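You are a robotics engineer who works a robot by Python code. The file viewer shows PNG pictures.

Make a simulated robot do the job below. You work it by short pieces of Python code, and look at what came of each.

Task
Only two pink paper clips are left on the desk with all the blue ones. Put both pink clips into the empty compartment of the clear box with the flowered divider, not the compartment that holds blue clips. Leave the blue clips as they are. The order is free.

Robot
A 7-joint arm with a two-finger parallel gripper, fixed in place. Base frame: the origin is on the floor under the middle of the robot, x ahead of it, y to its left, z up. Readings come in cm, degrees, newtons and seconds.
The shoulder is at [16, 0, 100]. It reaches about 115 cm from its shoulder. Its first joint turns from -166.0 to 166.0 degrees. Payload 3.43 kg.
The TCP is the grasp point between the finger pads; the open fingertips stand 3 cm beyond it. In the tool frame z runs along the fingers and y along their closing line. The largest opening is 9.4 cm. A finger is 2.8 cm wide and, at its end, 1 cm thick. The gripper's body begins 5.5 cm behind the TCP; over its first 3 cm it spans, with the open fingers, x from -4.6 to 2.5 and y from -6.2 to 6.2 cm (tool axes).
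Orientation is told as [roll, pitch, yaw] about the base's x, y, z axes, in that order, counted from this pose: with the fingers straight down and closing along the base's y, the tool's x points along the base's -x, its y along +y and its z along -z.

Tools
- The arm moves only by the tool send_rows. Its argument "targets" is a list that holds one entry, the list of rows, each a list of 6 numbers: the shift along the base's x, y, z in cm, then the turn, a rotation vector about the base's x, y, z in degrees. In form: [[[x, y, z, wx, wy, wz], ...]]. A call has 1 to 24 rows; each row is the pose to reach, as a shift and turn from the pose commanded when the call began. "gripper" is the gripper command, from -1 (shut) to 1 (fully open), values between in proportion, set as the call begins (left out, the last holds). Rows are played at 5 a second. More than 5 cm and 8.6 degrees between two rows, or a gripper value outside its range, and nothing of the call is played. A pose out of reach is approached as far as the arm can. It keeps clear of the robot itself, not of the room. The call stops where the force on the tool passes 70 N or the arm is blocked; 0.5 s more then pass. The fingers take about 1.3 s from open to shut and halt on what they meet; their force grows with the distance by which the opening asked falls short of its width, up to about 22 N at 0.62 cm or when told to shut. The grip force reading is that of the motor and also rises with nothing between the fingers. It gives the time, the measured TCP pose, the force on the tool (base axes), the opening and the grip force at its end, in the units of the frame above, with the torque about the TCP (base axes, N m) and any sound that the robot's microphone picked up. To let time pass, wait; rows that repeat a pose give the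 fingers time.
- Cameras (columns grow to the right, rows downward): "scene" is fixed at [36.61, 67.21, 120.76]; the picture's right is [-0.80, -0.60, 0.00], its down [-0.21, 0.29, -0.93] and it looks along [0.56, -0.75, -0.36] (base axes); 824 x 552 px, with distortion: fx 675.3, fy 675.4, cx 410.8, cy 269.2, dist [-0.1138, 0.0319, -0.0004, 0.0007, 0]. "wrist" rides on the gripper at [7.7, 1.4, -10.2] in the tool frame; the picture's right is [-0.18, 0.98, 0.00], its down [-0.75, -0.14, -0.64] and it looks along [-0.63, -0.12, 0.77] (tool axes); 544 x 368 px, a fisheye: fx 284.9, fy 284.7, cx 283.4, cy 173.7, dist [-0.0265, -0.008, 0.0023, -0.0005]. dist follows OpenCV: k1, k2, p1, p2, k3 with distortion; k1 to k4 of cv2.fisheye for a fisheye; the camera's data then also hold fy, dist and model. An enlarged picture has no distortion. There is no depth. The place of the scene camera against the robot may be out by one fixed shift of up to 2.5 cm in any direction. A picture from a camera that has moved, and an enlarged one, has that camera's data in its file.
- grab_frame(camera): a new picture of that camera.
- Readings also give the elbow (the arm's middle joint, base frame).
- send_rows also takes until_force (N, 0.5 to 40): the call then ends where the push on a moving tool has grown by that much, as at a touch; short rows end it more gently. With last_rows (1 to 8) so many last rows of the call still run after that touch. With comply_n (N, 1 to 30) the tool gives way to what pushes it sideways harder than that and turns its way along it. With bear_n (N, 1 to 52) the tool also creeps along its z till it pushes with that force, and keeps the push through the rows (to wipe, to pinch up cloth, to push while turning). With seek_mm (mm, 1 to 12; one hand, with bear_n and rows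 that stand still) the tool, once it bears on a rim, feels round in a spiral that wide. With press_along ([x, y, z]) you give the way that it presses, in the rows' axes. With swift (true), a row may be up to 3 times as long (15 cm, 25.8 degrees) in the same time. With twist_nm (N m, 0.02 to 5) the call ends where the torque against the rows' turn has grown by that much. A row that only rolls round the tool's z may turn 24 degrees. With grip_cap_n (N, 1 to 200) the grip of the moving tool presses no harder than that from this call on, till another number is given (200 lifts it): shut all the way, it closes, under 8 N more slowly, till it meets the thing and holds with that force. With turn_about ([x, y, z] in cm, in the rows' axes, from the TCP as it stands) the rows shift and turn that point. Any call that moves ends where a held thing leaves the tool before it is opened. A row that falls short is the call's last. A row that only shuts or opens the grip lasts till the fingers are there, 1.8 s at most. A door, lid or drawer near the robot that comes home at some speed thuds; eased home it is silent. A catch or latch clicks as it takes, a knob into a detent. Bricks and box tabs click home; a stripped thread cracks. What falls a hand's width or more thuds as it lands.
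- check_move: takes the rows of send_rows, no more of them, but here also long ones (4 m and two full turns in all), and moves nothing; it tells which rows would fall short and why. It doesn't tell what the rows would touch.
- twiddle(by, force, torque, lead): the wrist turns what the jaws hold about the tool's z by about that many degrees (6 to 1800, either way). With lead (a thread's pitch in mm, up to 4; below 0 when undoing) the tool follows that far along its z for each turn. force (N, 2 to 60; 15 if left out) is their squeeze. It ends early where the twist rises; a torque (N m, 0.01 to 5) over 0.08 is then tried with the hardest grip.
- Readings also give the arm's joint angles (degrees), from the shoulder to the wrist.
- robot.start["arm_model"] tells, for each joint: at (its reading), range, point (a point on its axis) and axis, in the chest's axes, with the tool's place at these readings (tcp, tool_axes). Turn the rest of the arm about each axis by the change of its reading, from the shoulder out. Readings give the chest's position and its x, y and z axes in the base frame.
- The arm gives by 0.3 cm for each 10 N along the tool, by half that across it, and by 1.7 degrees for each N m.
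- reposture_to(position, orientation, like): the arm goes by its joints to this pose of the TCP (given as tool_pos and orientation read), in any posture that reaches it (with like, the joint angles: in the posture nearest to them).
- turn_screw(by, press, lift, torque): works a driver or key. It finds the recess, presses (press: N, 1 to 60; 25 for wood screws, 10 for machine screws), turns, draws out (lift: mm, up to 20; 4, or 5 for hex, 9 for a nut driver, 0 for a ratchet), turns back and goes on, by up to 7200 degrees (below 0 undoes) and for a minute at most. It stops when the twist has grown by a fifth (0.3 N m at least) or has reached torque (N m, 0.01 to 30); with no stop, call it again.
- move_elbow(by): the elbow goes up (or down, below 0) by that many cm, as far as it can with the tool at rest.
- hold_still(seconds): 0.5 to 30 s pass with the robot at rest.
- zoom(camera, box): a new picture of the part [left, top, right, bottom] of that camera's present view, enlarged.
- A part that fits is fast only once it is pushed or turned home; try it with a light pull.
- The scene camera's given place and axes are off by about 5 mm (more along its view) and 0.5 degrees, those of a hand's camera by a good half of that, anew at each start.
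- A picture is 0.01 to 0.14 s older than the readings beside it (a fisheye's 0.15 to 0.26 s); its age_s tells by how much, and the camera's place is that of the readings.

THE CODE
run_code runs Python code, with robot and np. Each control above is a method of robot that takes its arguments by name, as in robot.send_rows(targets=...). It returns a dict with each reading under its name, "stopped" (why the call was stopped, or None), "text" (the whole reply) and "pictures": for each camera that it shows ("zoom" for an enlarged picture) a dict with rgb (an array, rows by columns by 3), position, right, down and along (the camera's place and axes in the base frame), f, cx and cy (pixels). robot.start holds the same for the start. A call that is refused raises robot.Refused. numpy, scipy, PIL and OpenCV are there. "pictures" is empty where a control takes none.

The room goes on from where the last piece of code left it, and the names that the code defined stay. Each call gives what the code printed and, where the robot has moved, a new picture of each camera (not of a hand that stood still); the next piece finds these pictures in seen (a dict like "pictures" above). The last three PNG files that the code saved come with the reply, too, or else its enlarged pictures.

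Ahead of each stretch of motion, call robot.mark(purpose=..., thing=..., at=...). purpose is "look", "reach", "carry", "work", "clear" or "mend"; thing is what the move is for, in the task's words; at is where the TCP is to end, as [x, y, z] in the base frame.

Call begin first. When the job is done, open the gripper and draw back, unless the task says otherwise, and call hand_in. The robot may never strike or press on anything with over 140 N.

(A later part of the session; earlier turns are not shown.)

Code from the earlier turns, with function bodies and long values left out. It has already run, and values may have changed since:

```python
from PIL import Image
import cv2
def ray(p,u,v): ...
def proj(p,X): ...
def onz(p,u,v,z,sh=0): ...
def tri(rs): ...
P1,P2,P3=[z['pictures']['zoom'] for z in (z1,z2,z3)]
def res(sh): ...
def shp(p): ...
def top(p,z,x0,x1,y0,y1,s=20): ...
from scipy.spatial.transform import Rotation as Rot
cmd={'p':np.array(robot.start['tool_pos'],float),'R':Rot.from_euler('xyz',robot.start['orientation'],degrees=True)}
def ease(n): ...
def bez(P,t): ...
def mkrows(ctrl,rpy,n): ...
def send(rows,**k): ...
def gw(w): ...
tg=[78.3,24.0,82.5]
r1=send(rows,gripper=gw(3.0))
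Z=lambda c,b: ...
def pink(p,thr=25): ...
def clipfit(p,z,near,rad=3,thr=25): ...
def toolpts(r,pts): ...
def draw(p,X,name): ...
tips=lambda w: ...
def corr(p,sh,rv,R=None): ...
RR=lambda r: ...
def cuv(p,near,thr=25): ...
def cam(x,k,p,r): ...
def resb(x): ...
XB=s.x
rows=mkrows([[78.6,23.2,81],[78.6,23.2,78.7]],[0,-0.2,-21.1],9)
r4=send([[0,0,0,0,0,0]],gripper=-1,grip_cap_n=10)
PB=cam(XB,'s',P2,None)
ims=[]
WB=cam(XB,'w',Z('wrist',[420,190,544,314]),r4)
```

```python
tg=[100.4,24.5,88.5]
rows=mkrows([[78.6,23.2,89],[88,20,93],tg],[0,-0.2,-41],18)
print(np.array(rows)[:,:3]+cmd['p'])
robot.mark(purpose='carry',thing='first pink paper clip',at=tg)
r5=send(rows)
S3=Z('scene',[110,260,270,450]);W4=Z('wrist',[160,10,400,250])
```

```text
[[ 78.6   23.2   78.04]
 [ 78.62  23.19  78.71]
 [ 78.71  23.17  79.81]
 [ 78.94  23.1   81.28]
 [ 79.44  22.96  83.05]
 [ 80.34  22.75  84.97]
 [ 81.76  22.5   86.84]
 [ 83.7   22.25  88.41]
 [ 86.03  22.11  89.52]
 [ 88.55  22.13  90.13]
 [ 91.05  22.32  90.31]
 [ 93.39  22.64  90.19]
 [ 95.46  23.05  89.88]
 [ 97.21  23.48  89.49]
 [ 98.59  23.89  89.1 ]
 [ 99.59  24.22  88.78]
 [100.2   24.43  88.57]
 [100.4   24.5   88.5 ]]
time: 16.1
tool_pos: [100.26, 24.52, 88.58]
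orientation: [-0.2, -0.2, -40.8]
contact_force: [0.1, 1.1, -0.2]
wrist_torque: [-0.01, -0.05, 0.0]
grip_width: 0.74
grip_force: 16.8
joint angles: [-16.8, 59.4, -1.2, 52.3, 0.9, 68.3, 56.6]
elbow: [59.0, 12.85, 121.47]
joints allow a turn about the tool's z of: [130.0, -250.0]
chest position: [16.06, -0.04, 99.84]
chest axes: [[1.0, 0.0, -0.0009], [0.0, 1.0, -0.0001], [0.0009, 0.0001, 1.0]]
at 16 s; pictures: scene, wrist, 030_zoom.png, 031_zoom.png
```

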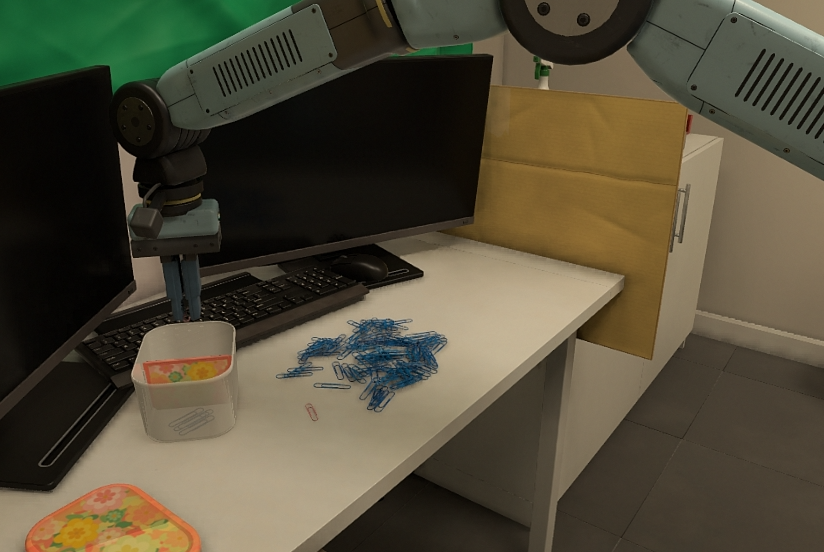

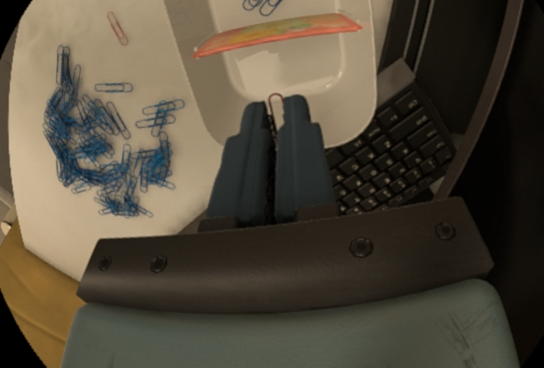

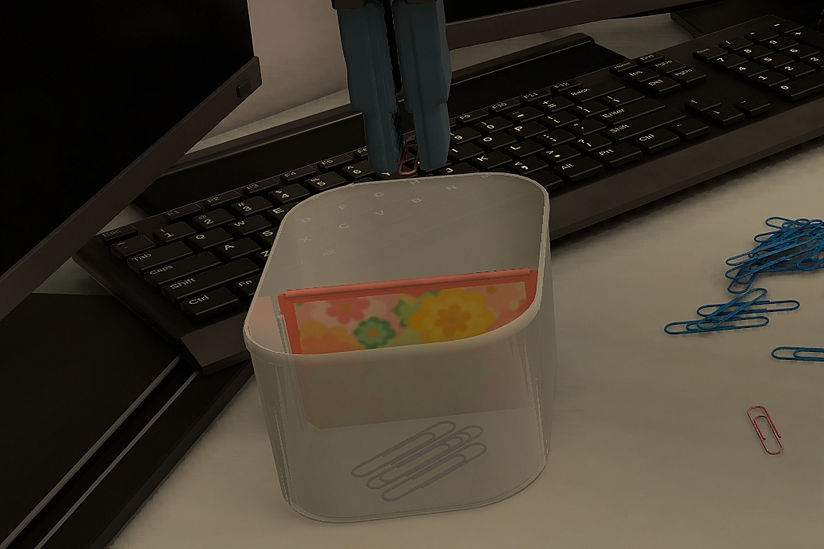

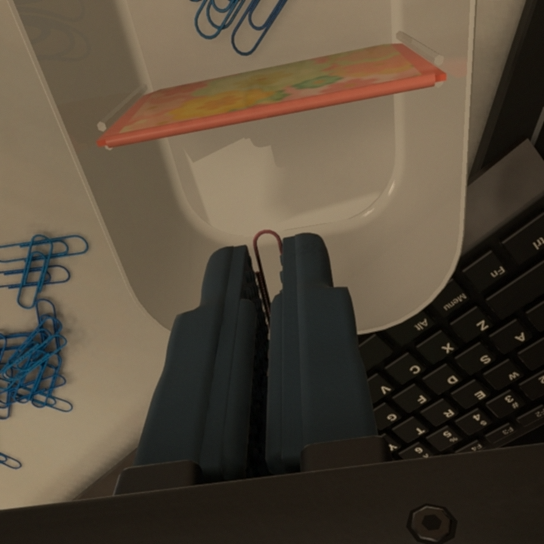

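```python
WC=cam(XB,'w',W4,r5);SC=cam(XB,'s',S3,None)
print(tri([ray(WC,100,145),ray(SC,535,271)]),tri([ray(WC,445,76),ray(SC,280,293)]))
ims=[]
for z in (75.4,82,83.1):
    a=top(SC,z,90,108,17,35,20);b=top(WC,z,90,108,17,35,20)
    for im in(a,b):
        for X in toolpts(r5,[[x,y,-3] for x in(-1.9,0,1.9) for y in(-2.8,0,2.8)]):cv2.circle(im,(int((35-X[1])*20),int((108-X[0])*20)),2,(255,255,0),-1)
    ims.append(np.vstack([a,b]))
Image.fromarray(np.hstack(ims)).save('rim.png')
```

```text
(array([94.54, 23.28, 81.67]), [np.float64(0.06518145375273203), np.float64(0.06518145375272236)]) (array([101.17,  30.88,  81.77]), [np.float64(0.09164590556758326), np.float64(0.09164590556757816)])
at 16 s; pictures: rim.png
```

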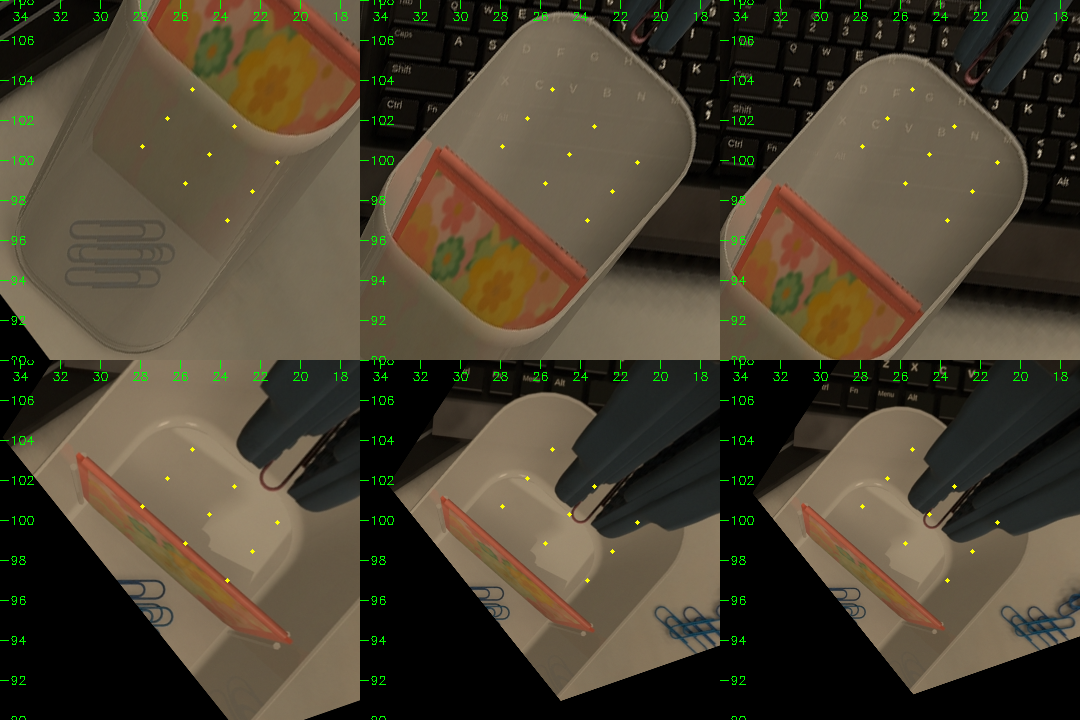

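```python
tg=[100.4,24.8,79.4]
robot.mark(purpose='carry',thing='first pink paper clip',at=tg)
r6=send(mkrows([[100.4,24.8,85],tg],None,9))
if not r6['stopped'] and r6['grip_width']>0.5 and np.linalg.norm(r6['contact_force'])<3:
    robot.mark(purpose='clear',thing='first pink paper clip',at=tg)
    r7=send([[0]*6],gripper=gw(2.4))
S3=Z('scene',[110,260,270,450]);W4=Z('wrist',[190,30,370,210])
```

```text
time: 18.4
tool_pos: [100.29, 24.93, 79.4]
orientation: [-0.1, -0.1, -41.1]
contact_force: [0.0, 0.4, 0.3]
wrist_torque: [0.02, 0.02, 0.03]
grip_width: 0.74
grip_force: 16.6
joint angles: [-17.1, 64.9, -1.3, 53.4, 1.2, 61.7, 57.0]
elbow: [60.57, 13.45, 117.28]
joints allow a turn about the tool's z of: [130.0, -250.0]
chest position: [16.05, -0.04, 99.84]
chest axes: [[1.0, 0.0, -0.0008], [0.0, 1.0, -0.0001], [0.0008, 0.0001, 1.0]]
time: 19.1
tool_pos: [100.28, 24.88, 79.41]
orientation: [-0.2, -0.1, -41.1]
contact_force: [-0.1, 0.5, 0.3]
mean force: [0.0, 0.08, 0.08]
wrist_torque: [0.01, 0.01, 0.0]
grip_width: 2.36
grip_force: 0.1
joint angles: [-17.1, 64.8, -1.3, 53.5, 1.2, 61.7, 56.9]
elbow: [60.57, 13.45, 117.28]
joints allow a turn about the tool's z of: [130.0, -250.0]
chest position: [16.06, -0.04, 99.84]
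chest axes: [[1.0, 0.0, -0.0009], [0.0, 1.0, 0.0], [0.0009, 0.0, 1.0]]
at 19 s; pictures: scene, wrist, 035_zoom.png, 036_zoom.png
```

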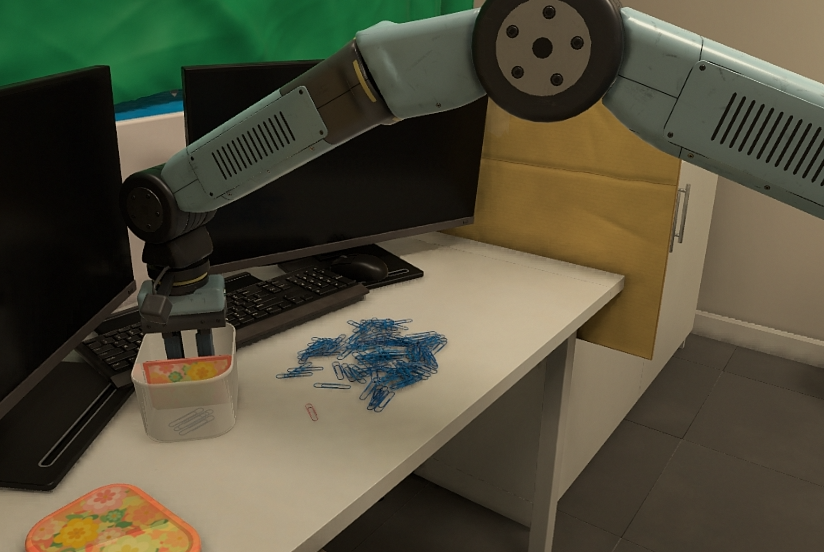

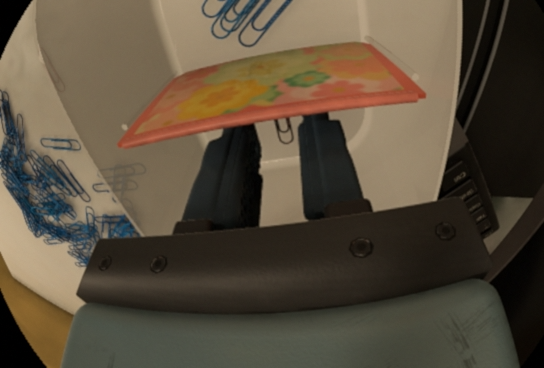

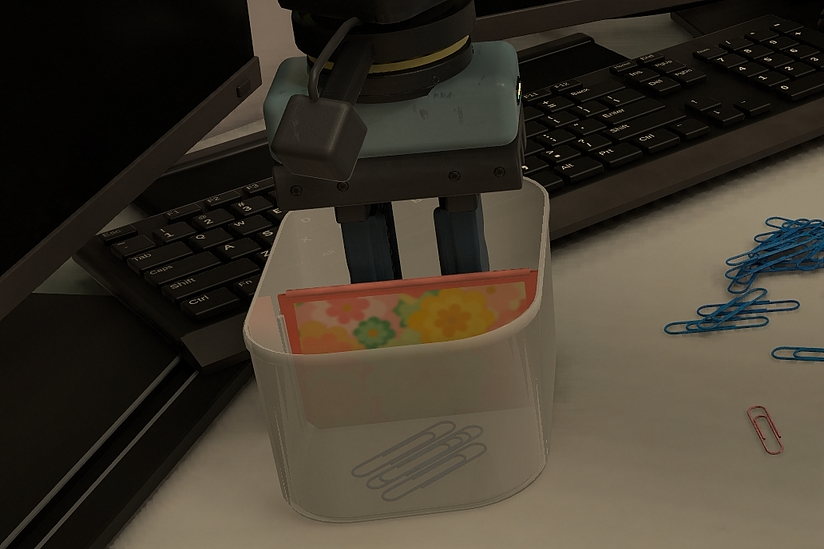

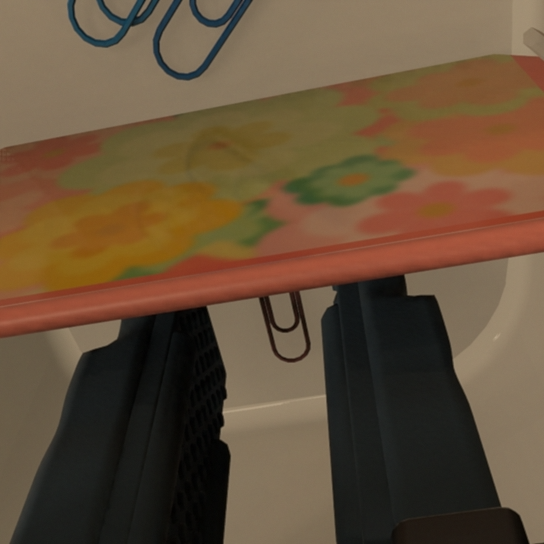

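```python
def pathrows(segs,rpy,n,r0=0,r1=1):
    C=[];p=cmd['p']
    for sg in segs:
        C+=[bez([p]+list(sg),t) for t in np.linspace(0,1,200)];p=sg[-1]
    C=np.array(C);L=np.r_[0,np.cumsum(np.linalg.norm(np.diff(C,axis=0),axis=1))]
    rv=(Rot.from_euler('xyz',rpy,degrees=True)*cmd['R'].inv()).as_rotvec(degrees=True)
    return [[float(np.interp(s*L[-1],L,C[:,k])-cmd['p'][k]) for k in range(3)]+[float(x) for x in rv*np.clip((s-r0)/(r1-r0),0,1)] for s in ease(n)]
tg=[86.1,18.9,79.5]
rows=pathrows([[[100.4,24.8,86]],[[100.4,24.8,92],[86.1,18.9,93],[86.1,18.9,82]],[tg]],[0,-0.2,-30],22,0.2,0.95)
print(np.array(rows)[:,:3]+cmd['p'])
robot.mark(purpose='reach',thing='second pink paper clip',at=tg)
r8=send(rows)
S2=Z('scene',[265,365,355,435]);W3=Z('wrist',[215,60,345,190])
print(clipfit(cam(XB,'w',W3,r8),75.1,[86.1,18.9]))
```

```text
[[100.4   24.8   79.56]
 [100.4   24.8   80.04]
 [100.4   24.8   80.83]
 [100.4   24.8   81.91]
 [100.4   24.8   83.27]
 [100.4   24.8   84.86]
 [100.34  24.77  86.67]
 [ 99.49  24.42  88.39]
 [ 97.89  23.77  89.6 ]
 [ 95.95  22.96  90.26]
 [ 93.88  22.11  90.42]
 [ 91.82  21.26  90.11]
 [ 89.92  20.48  89.32]
 [ 88.33  19.82  88.1 ]
 [ 87.18  19.34  86.57]
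 [ 86.49  19.06  84.92]
 [ 86.18  18.93  83.36]
 [ 86.1   18.9   82.01]
 [ 86.1   18.9   80.93]
 [ 86.1   18.9   80.14]
 [ 86.1   18.9   79.66]
 [ 86.1   18.9   79.5 ]]
time: 23.8
tool_pos: [85.95, 19.04, 79.69]
orientation: [0.0, -0.2, -30.2]
contact_force: [-0.5, 0.0, 0.1]
wrist_torque: [-0.03, 0.0, -0.02]
grip_width: 2.36
grip_force: 0.1
joint angles: [-14.4, 47.7, 1.4, 90.5, -1.9, 41.8, 46.9]
elbow: [54.14, 10.04, 130.22]
joints allow a turn about the tool's z of: [170.0, -260.0]
chest position: [16.05, -0.04, 99.84]
chest axes: [[1.0, 0.0, -0.0008], [0.0, 1.0, 0.0], [0.0008, 0.0, 1.0]]
[  85.59   19.18    2.86    0.82  -30.83 1831.  ]
at 24 s; pictures: scene, wrist, 039_zoom.png, 040_zoom.png
```

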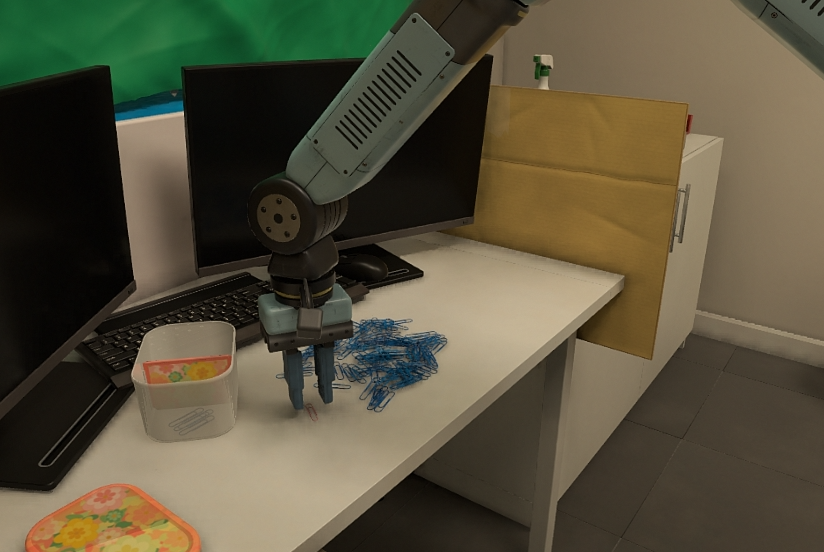

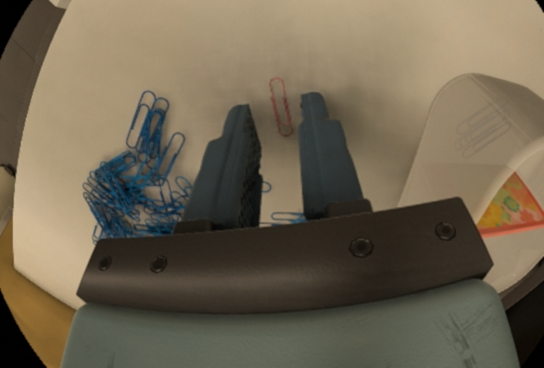

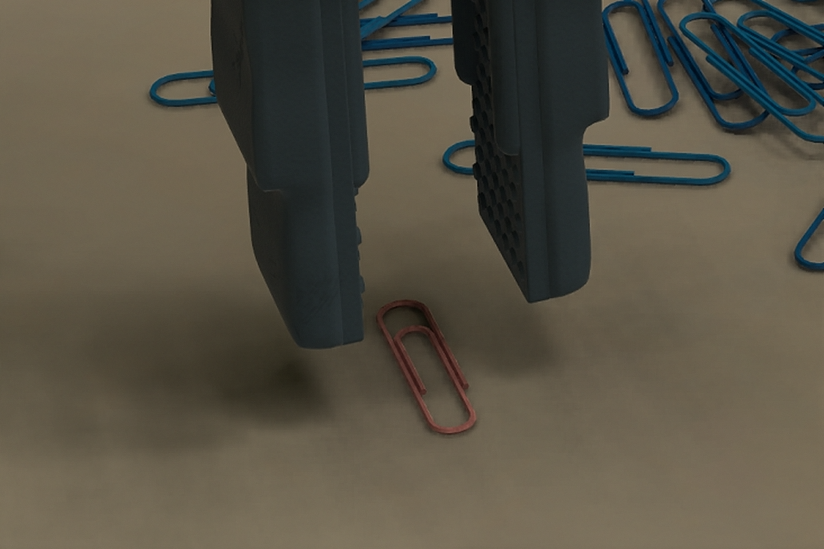

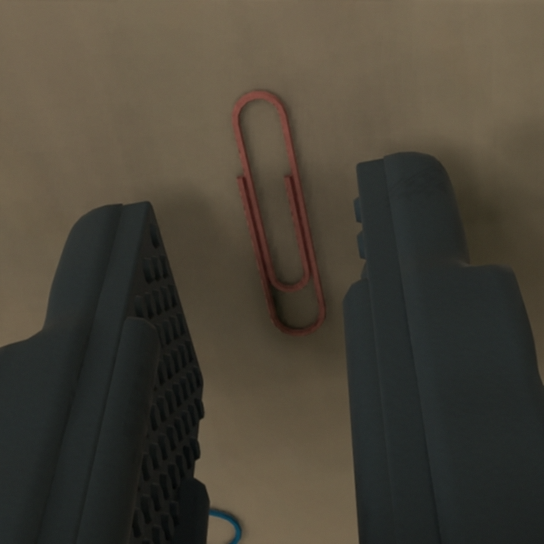

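```python
robot.mark(purpose='reach',thing='second pink paper clip',at=[86.0,19.0,77.94])
r9=send(mkrows([cmd['p']+[0,0,-1.8]],None,6))
if 1.5<r9['contact_force'][2]<9:
    r10=send([[0]*6],gripper=-1,grip_cap_n=10)
S2=Z('scene',[265,365,355,435]);W3=Z('wrist',[215,60,345,190])
```

```text
time: 25.2
tool_pos: [85.85, 18.97, 77.97]
orientation: [0.1, -0.2, -30.2]
contact_force: [-3.6, 0.0, 7.1]
wrist_torque: [0.2, 0.11, 0.05]
grip_width: 2.39
grip_force: 0.7
joint angles: [-14.3, 49.0, 1.4, 90.5, -1.8, 40.4, 46.8]
elbow: [55.09, 10.18, 129.48]
joints allow a turn about the tool's z of: [170.0, -260.0]
chest position: [16.01, -0.04, 99.85]
chest axes: [[1.0, 0.0, -0.0004], [0.0, 1.0, 0.0], [0.0004, 0.0, 1.0]]
time: 26.6
tool_pos: [85.89, 18.93, 77.97]
orientation: [0.1, 0.0, -30.2]
contact_force: [-0.7, 0.2, 6.8]
mean force: [-1.15, 0.39, 6.27]
wrist_torque: [-0.02, 0.03, -0.04]
grip_width: 0.79
grip_force: 15.1
joint angles: [-14.1, 49.0, 1.5, 90.4, -1.7, 40.6, 46.6]
elbow: [55.53, 9.96, 129.43]
joints allow a turn about the tool's z of: [170.0, -260.0]
chest position: [16.02, -0.04, 99.85]
chest axes: [[1.0, 0.0, -0.0005], [0.0, 1.0, 0.0], [0.0005, 0.0, 1.0]]
at 27 s; pictures: scene, wrist, 044_zoom.png, 045_zoom.png
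```

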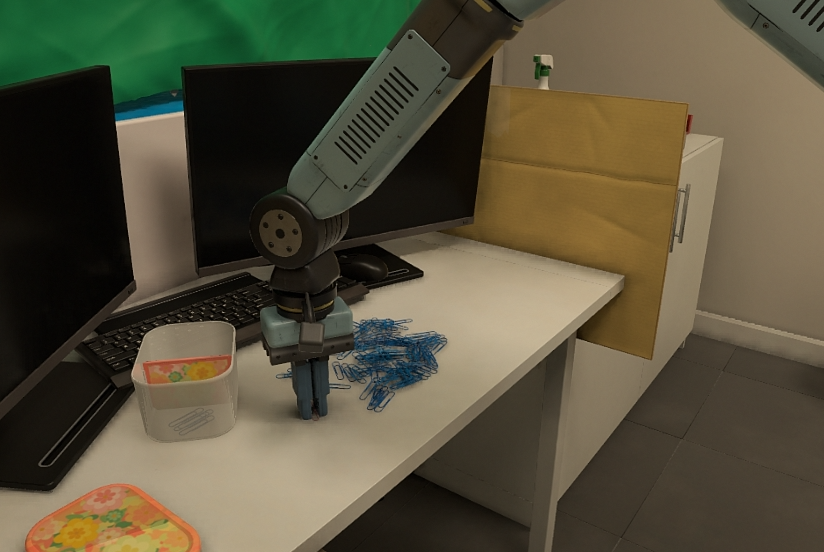

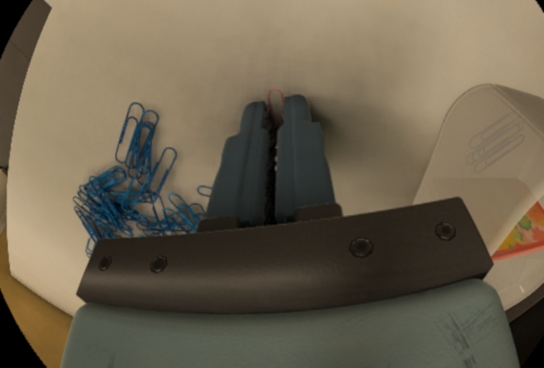

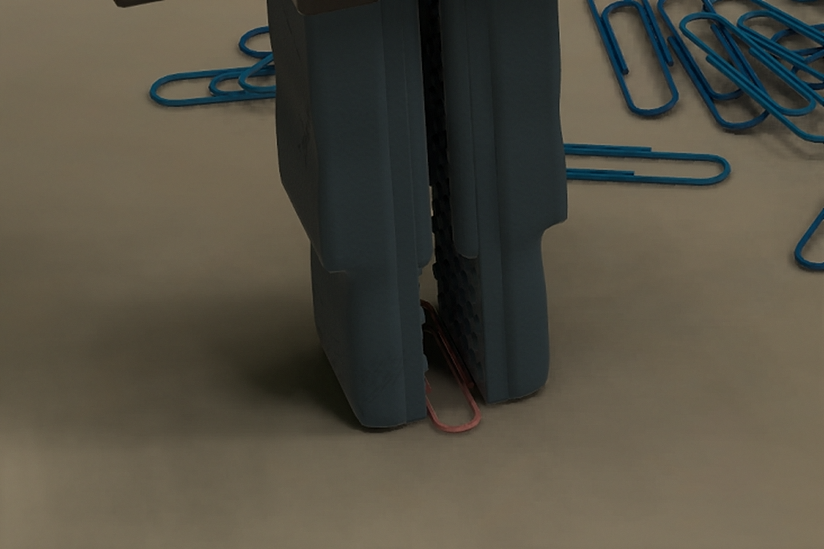

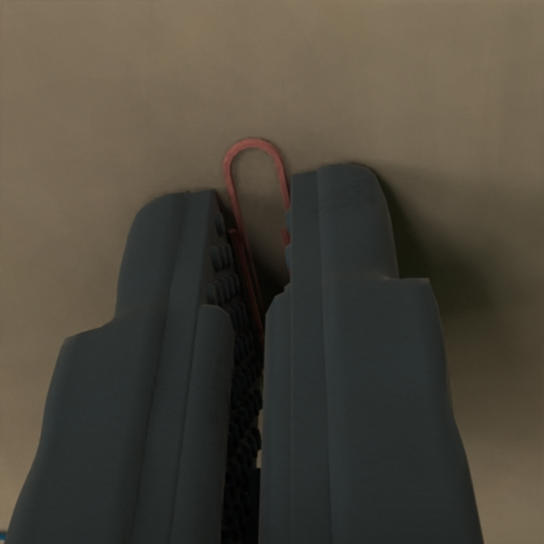

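```python
tg=[99.8,23.9,79.4]
rows=pathrows([[[86.1,18.9,82]],[[86.1,18.9,93],[99.8,23.9,93],[99.8,23.9,87]],[tg]],[0,-0.2,-41],24,0.08,0.7)
print(np.array(rows)[:,:3]+cmd['p'])
robot.mark(purpose='carry',thing='second pink paper clip',at=tg)
r11=send(rows)
if not r11['stopped'] and r11['grip_width']>0.5 and np.linalg.norm(r11['contact_force'])<3:
    robot.mark(purpose='clear',thing='second pink paper clip',at=tg)
    r12=send([[0]*6],gripper=gw(1.8))
S3=Z('scene',[110,260,270,450]);W4=Z('wrist',[190,30,370,210])
```

```text
[[86.1  18.9  77.84]
 [86.1  18.9  78.28]
 [86.1  18.9  78.99]
 [86.1  18.9  79.97]
 [86.1  18.9  81.2 ]
 [86.12 18.91 82.66]
 [86.32 18.98 84.3 ]
 [86.86 19.18 86.05]
 [87.82 19.53 87.75]
 [89.23 20.04 89.2 ]
 [91.   20.69 90.27]
 [92.99 21.41 90.88]
 [95.06 22.17 90.99]
 [97.05 22.9  90.57]
 [98.74 23.51 89.52]
 [99.7  23.86 87.85]
 [99.8  23.9  86.02]
 [99.8  23.9  84.36]
 [99.8  23.9  82.9 ]
 [99.8  23.9  81.67]
 [99.8  23.9  80.69]
 [99.8  23.9  79.98]
 [99.8  23.9  79.54]
 [99.8  23.9  79.4 ]]
time: 31.8
tool_pos: [99.68, 23.98, 79.41]
orientation: [-0.3, 0.0, -41.2]
contact_force: [-0.9, 0.4, -0.1]
wrist_torque: [-0.02, -0.01, 0.0]
grip_width: 0.79
grip_force: 15.4
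joint angles: [-16.7, 63.6, -1.7, 56.1, 1.6, 60.5, 56.3]
elbow: [60.49, 13.32, 118.23]
joints allow a turn about the tool's z of: [130.0, -250.0]
chest position: [16.06, -0.04, 99.84]
chest axes: [[1.0, 0.0, -0.0009], [0.0, 1.0, 0.0], [0.0009, 0.0, 1.0]]
time: 32.4
tool_pos: [99.74, 23.99, 79.53]
orientation: [-0.3, 0.1, -41.2]
contact_force: [0.3, 0.3, 0.1]
mean force: [-0.07, -0.21, -0.56]
wrist_torque: [0.03, -0.03, 0.02]
grip_width: 1.79
grip_force: 0.0
joint angles: [-16.8, 63.6, -1.6, 55.9, 1.6, 60.6, 56.4]
elbow: [60.49, 13.32, 118.23]
joints allow a turn about the tool's z of: [130.0, -250.0]
chest position: [16.06, -0.04, 99.84]
chest axes: [[1.0, 0.0, -0.0009], [0.0, 1.0, 0.0], [0.0009, 0.0, 1.0]]
at 32 s; pictures: scene, wrist, 049_zoom.png, 050_zoom.png
```

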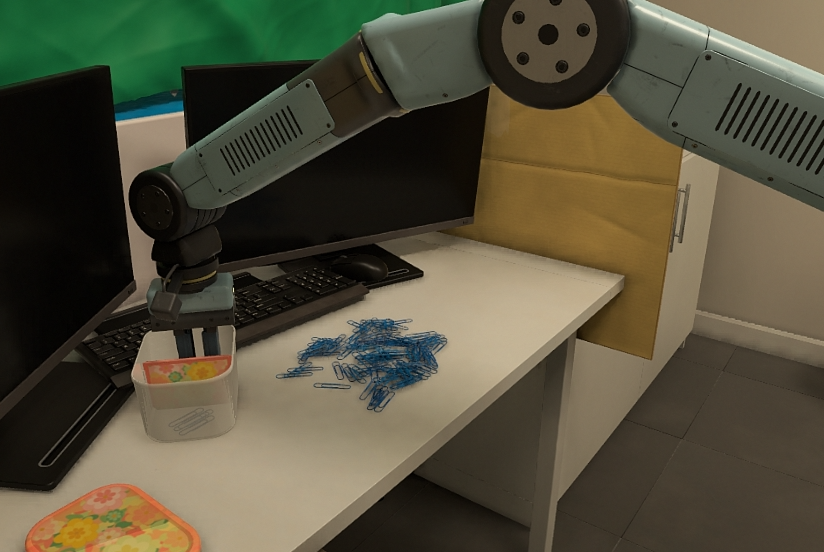

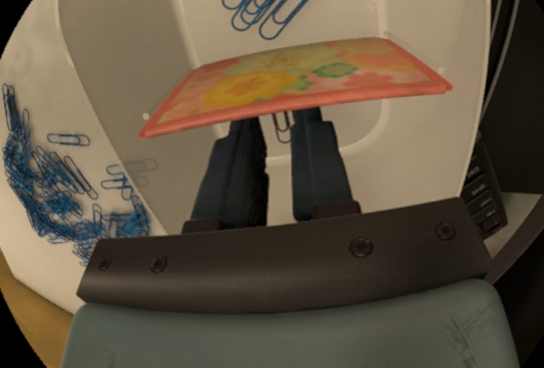

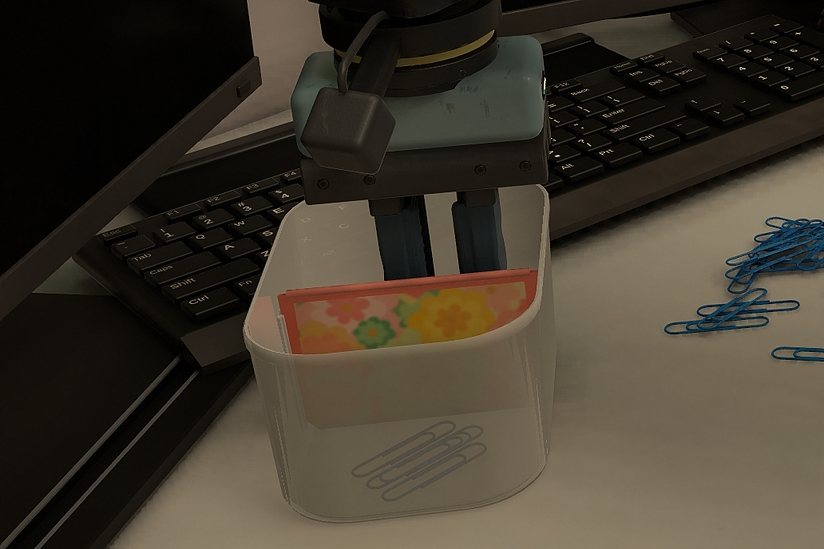

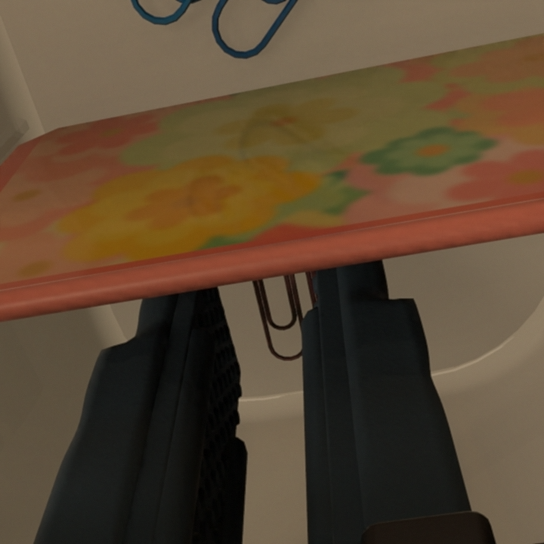

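```python
robot.mark(purpose='clear',thing='clear box with the flowered divider',at=[99.8,23.9,99])
r13=send(mkrows([[99.8,23.9,88]],None,6))
r14=send(mkrows([[99.8,23.9,99]],None,7),gripper=1)
S3=Z('scene',[110,290,460,470]);W4=Z('wrist',[200,0,330,110])
a=robot.start['pictures']['scene']['rgb'].astype(int);b=robot.grab_frame(camera='scene')['pictures']['scene']['rgb'].astype(int)
Image.fromarray(np.clip(abs(a-b)*3,0,255).astype(np.uint8)).save('diff.png');Image.fromarray(S3['rgb']).save('a.png');Image.fromarray(W4['rgb']).save('b.png')
```

```text
time: 34.0
tool_pos: [99.73, 24.01, 88.11]
orientation: [-0.3, 0.1, -41.2]
contact_force: [0.5, -0.6, -0.8]
wrist_torque: [0.0, -0.03, 0.0]
grip_width: 1.79
grip_force: 0.0
joint angles: [-16.8, 58.7, -1.9, 54.4, 1.7, 67.1, 56.3]
elbow: [58.89, 12.81, 122.21]
joints allow a turn about the tool's z of: [130.0, -250.0]
chest position: [16.05, -0.04, 99.84]
chest axes: [[1.0, 0.0, -0.0008], [0.0, 1.0, -0.0001], [0.0008, 0.0001, 1.0]]
time: 35.9
tool_pos: [99.85, 23.83, 99.15]
orientation: [-0.3, 0.2, -41.2]
contact_force: [-0.3, 0.2, -0.3]
wrist_torque: [-0.04, 0.0, -0.01]
grip_width: 9.4
grip_force: 0.1
joint angles: [-16.8, 54.7, -2.2, 47.9, 1.8, 77.7, 56.3]
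elbow: [57.48, 12.36, 125.55]
joints allow a turn about the tool's z of: [130.0, -250.0]
chest position: [16.06, -0.04, 99.84]
chest axes: [[1.0, 0.0, -0.0009], [0.0, 1.0, -0.0001], [0.0009, 0.0001, 1.0]]
at 36 s; pictures: scene, wrist, diff.png, a.png, b.png
```

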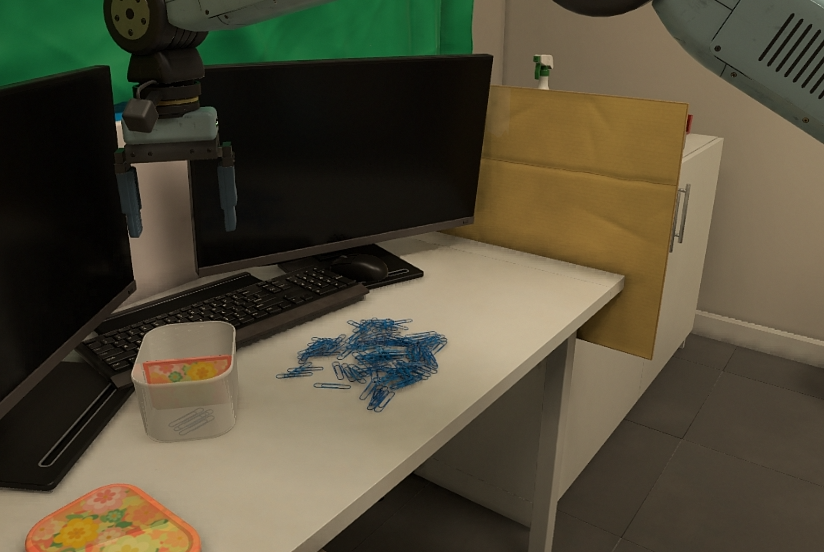

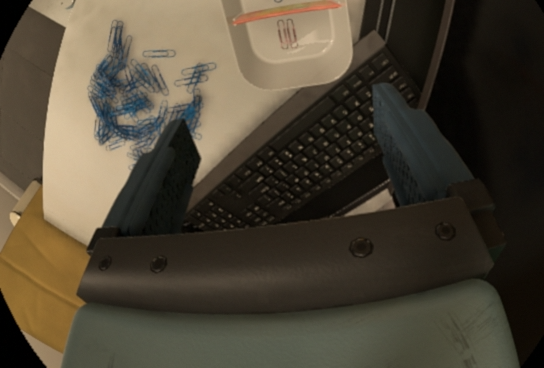

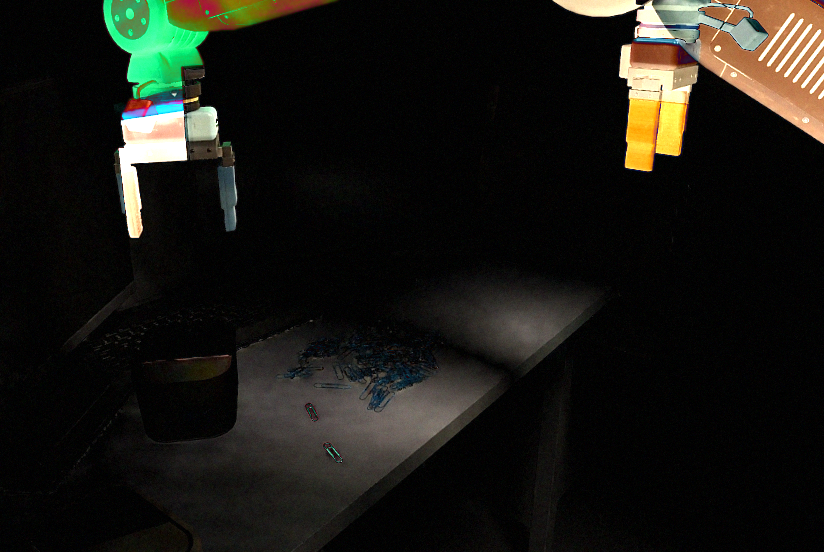

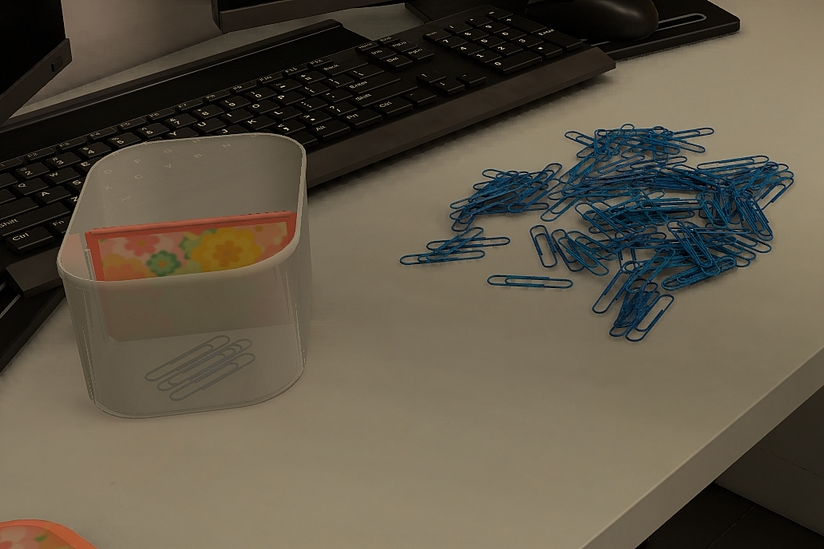

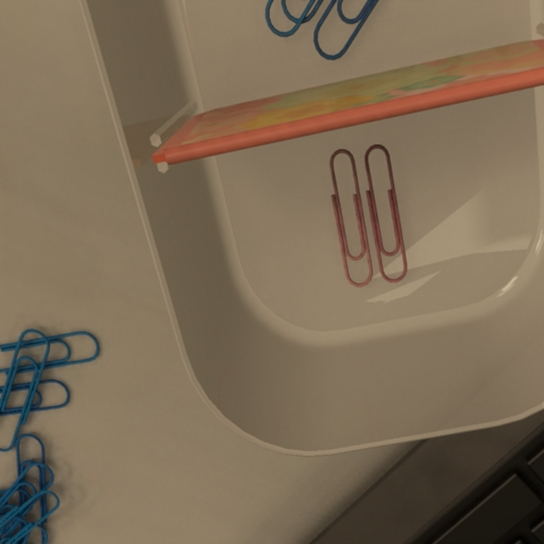

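Request:
hand_in()

```text
Handed in.
```

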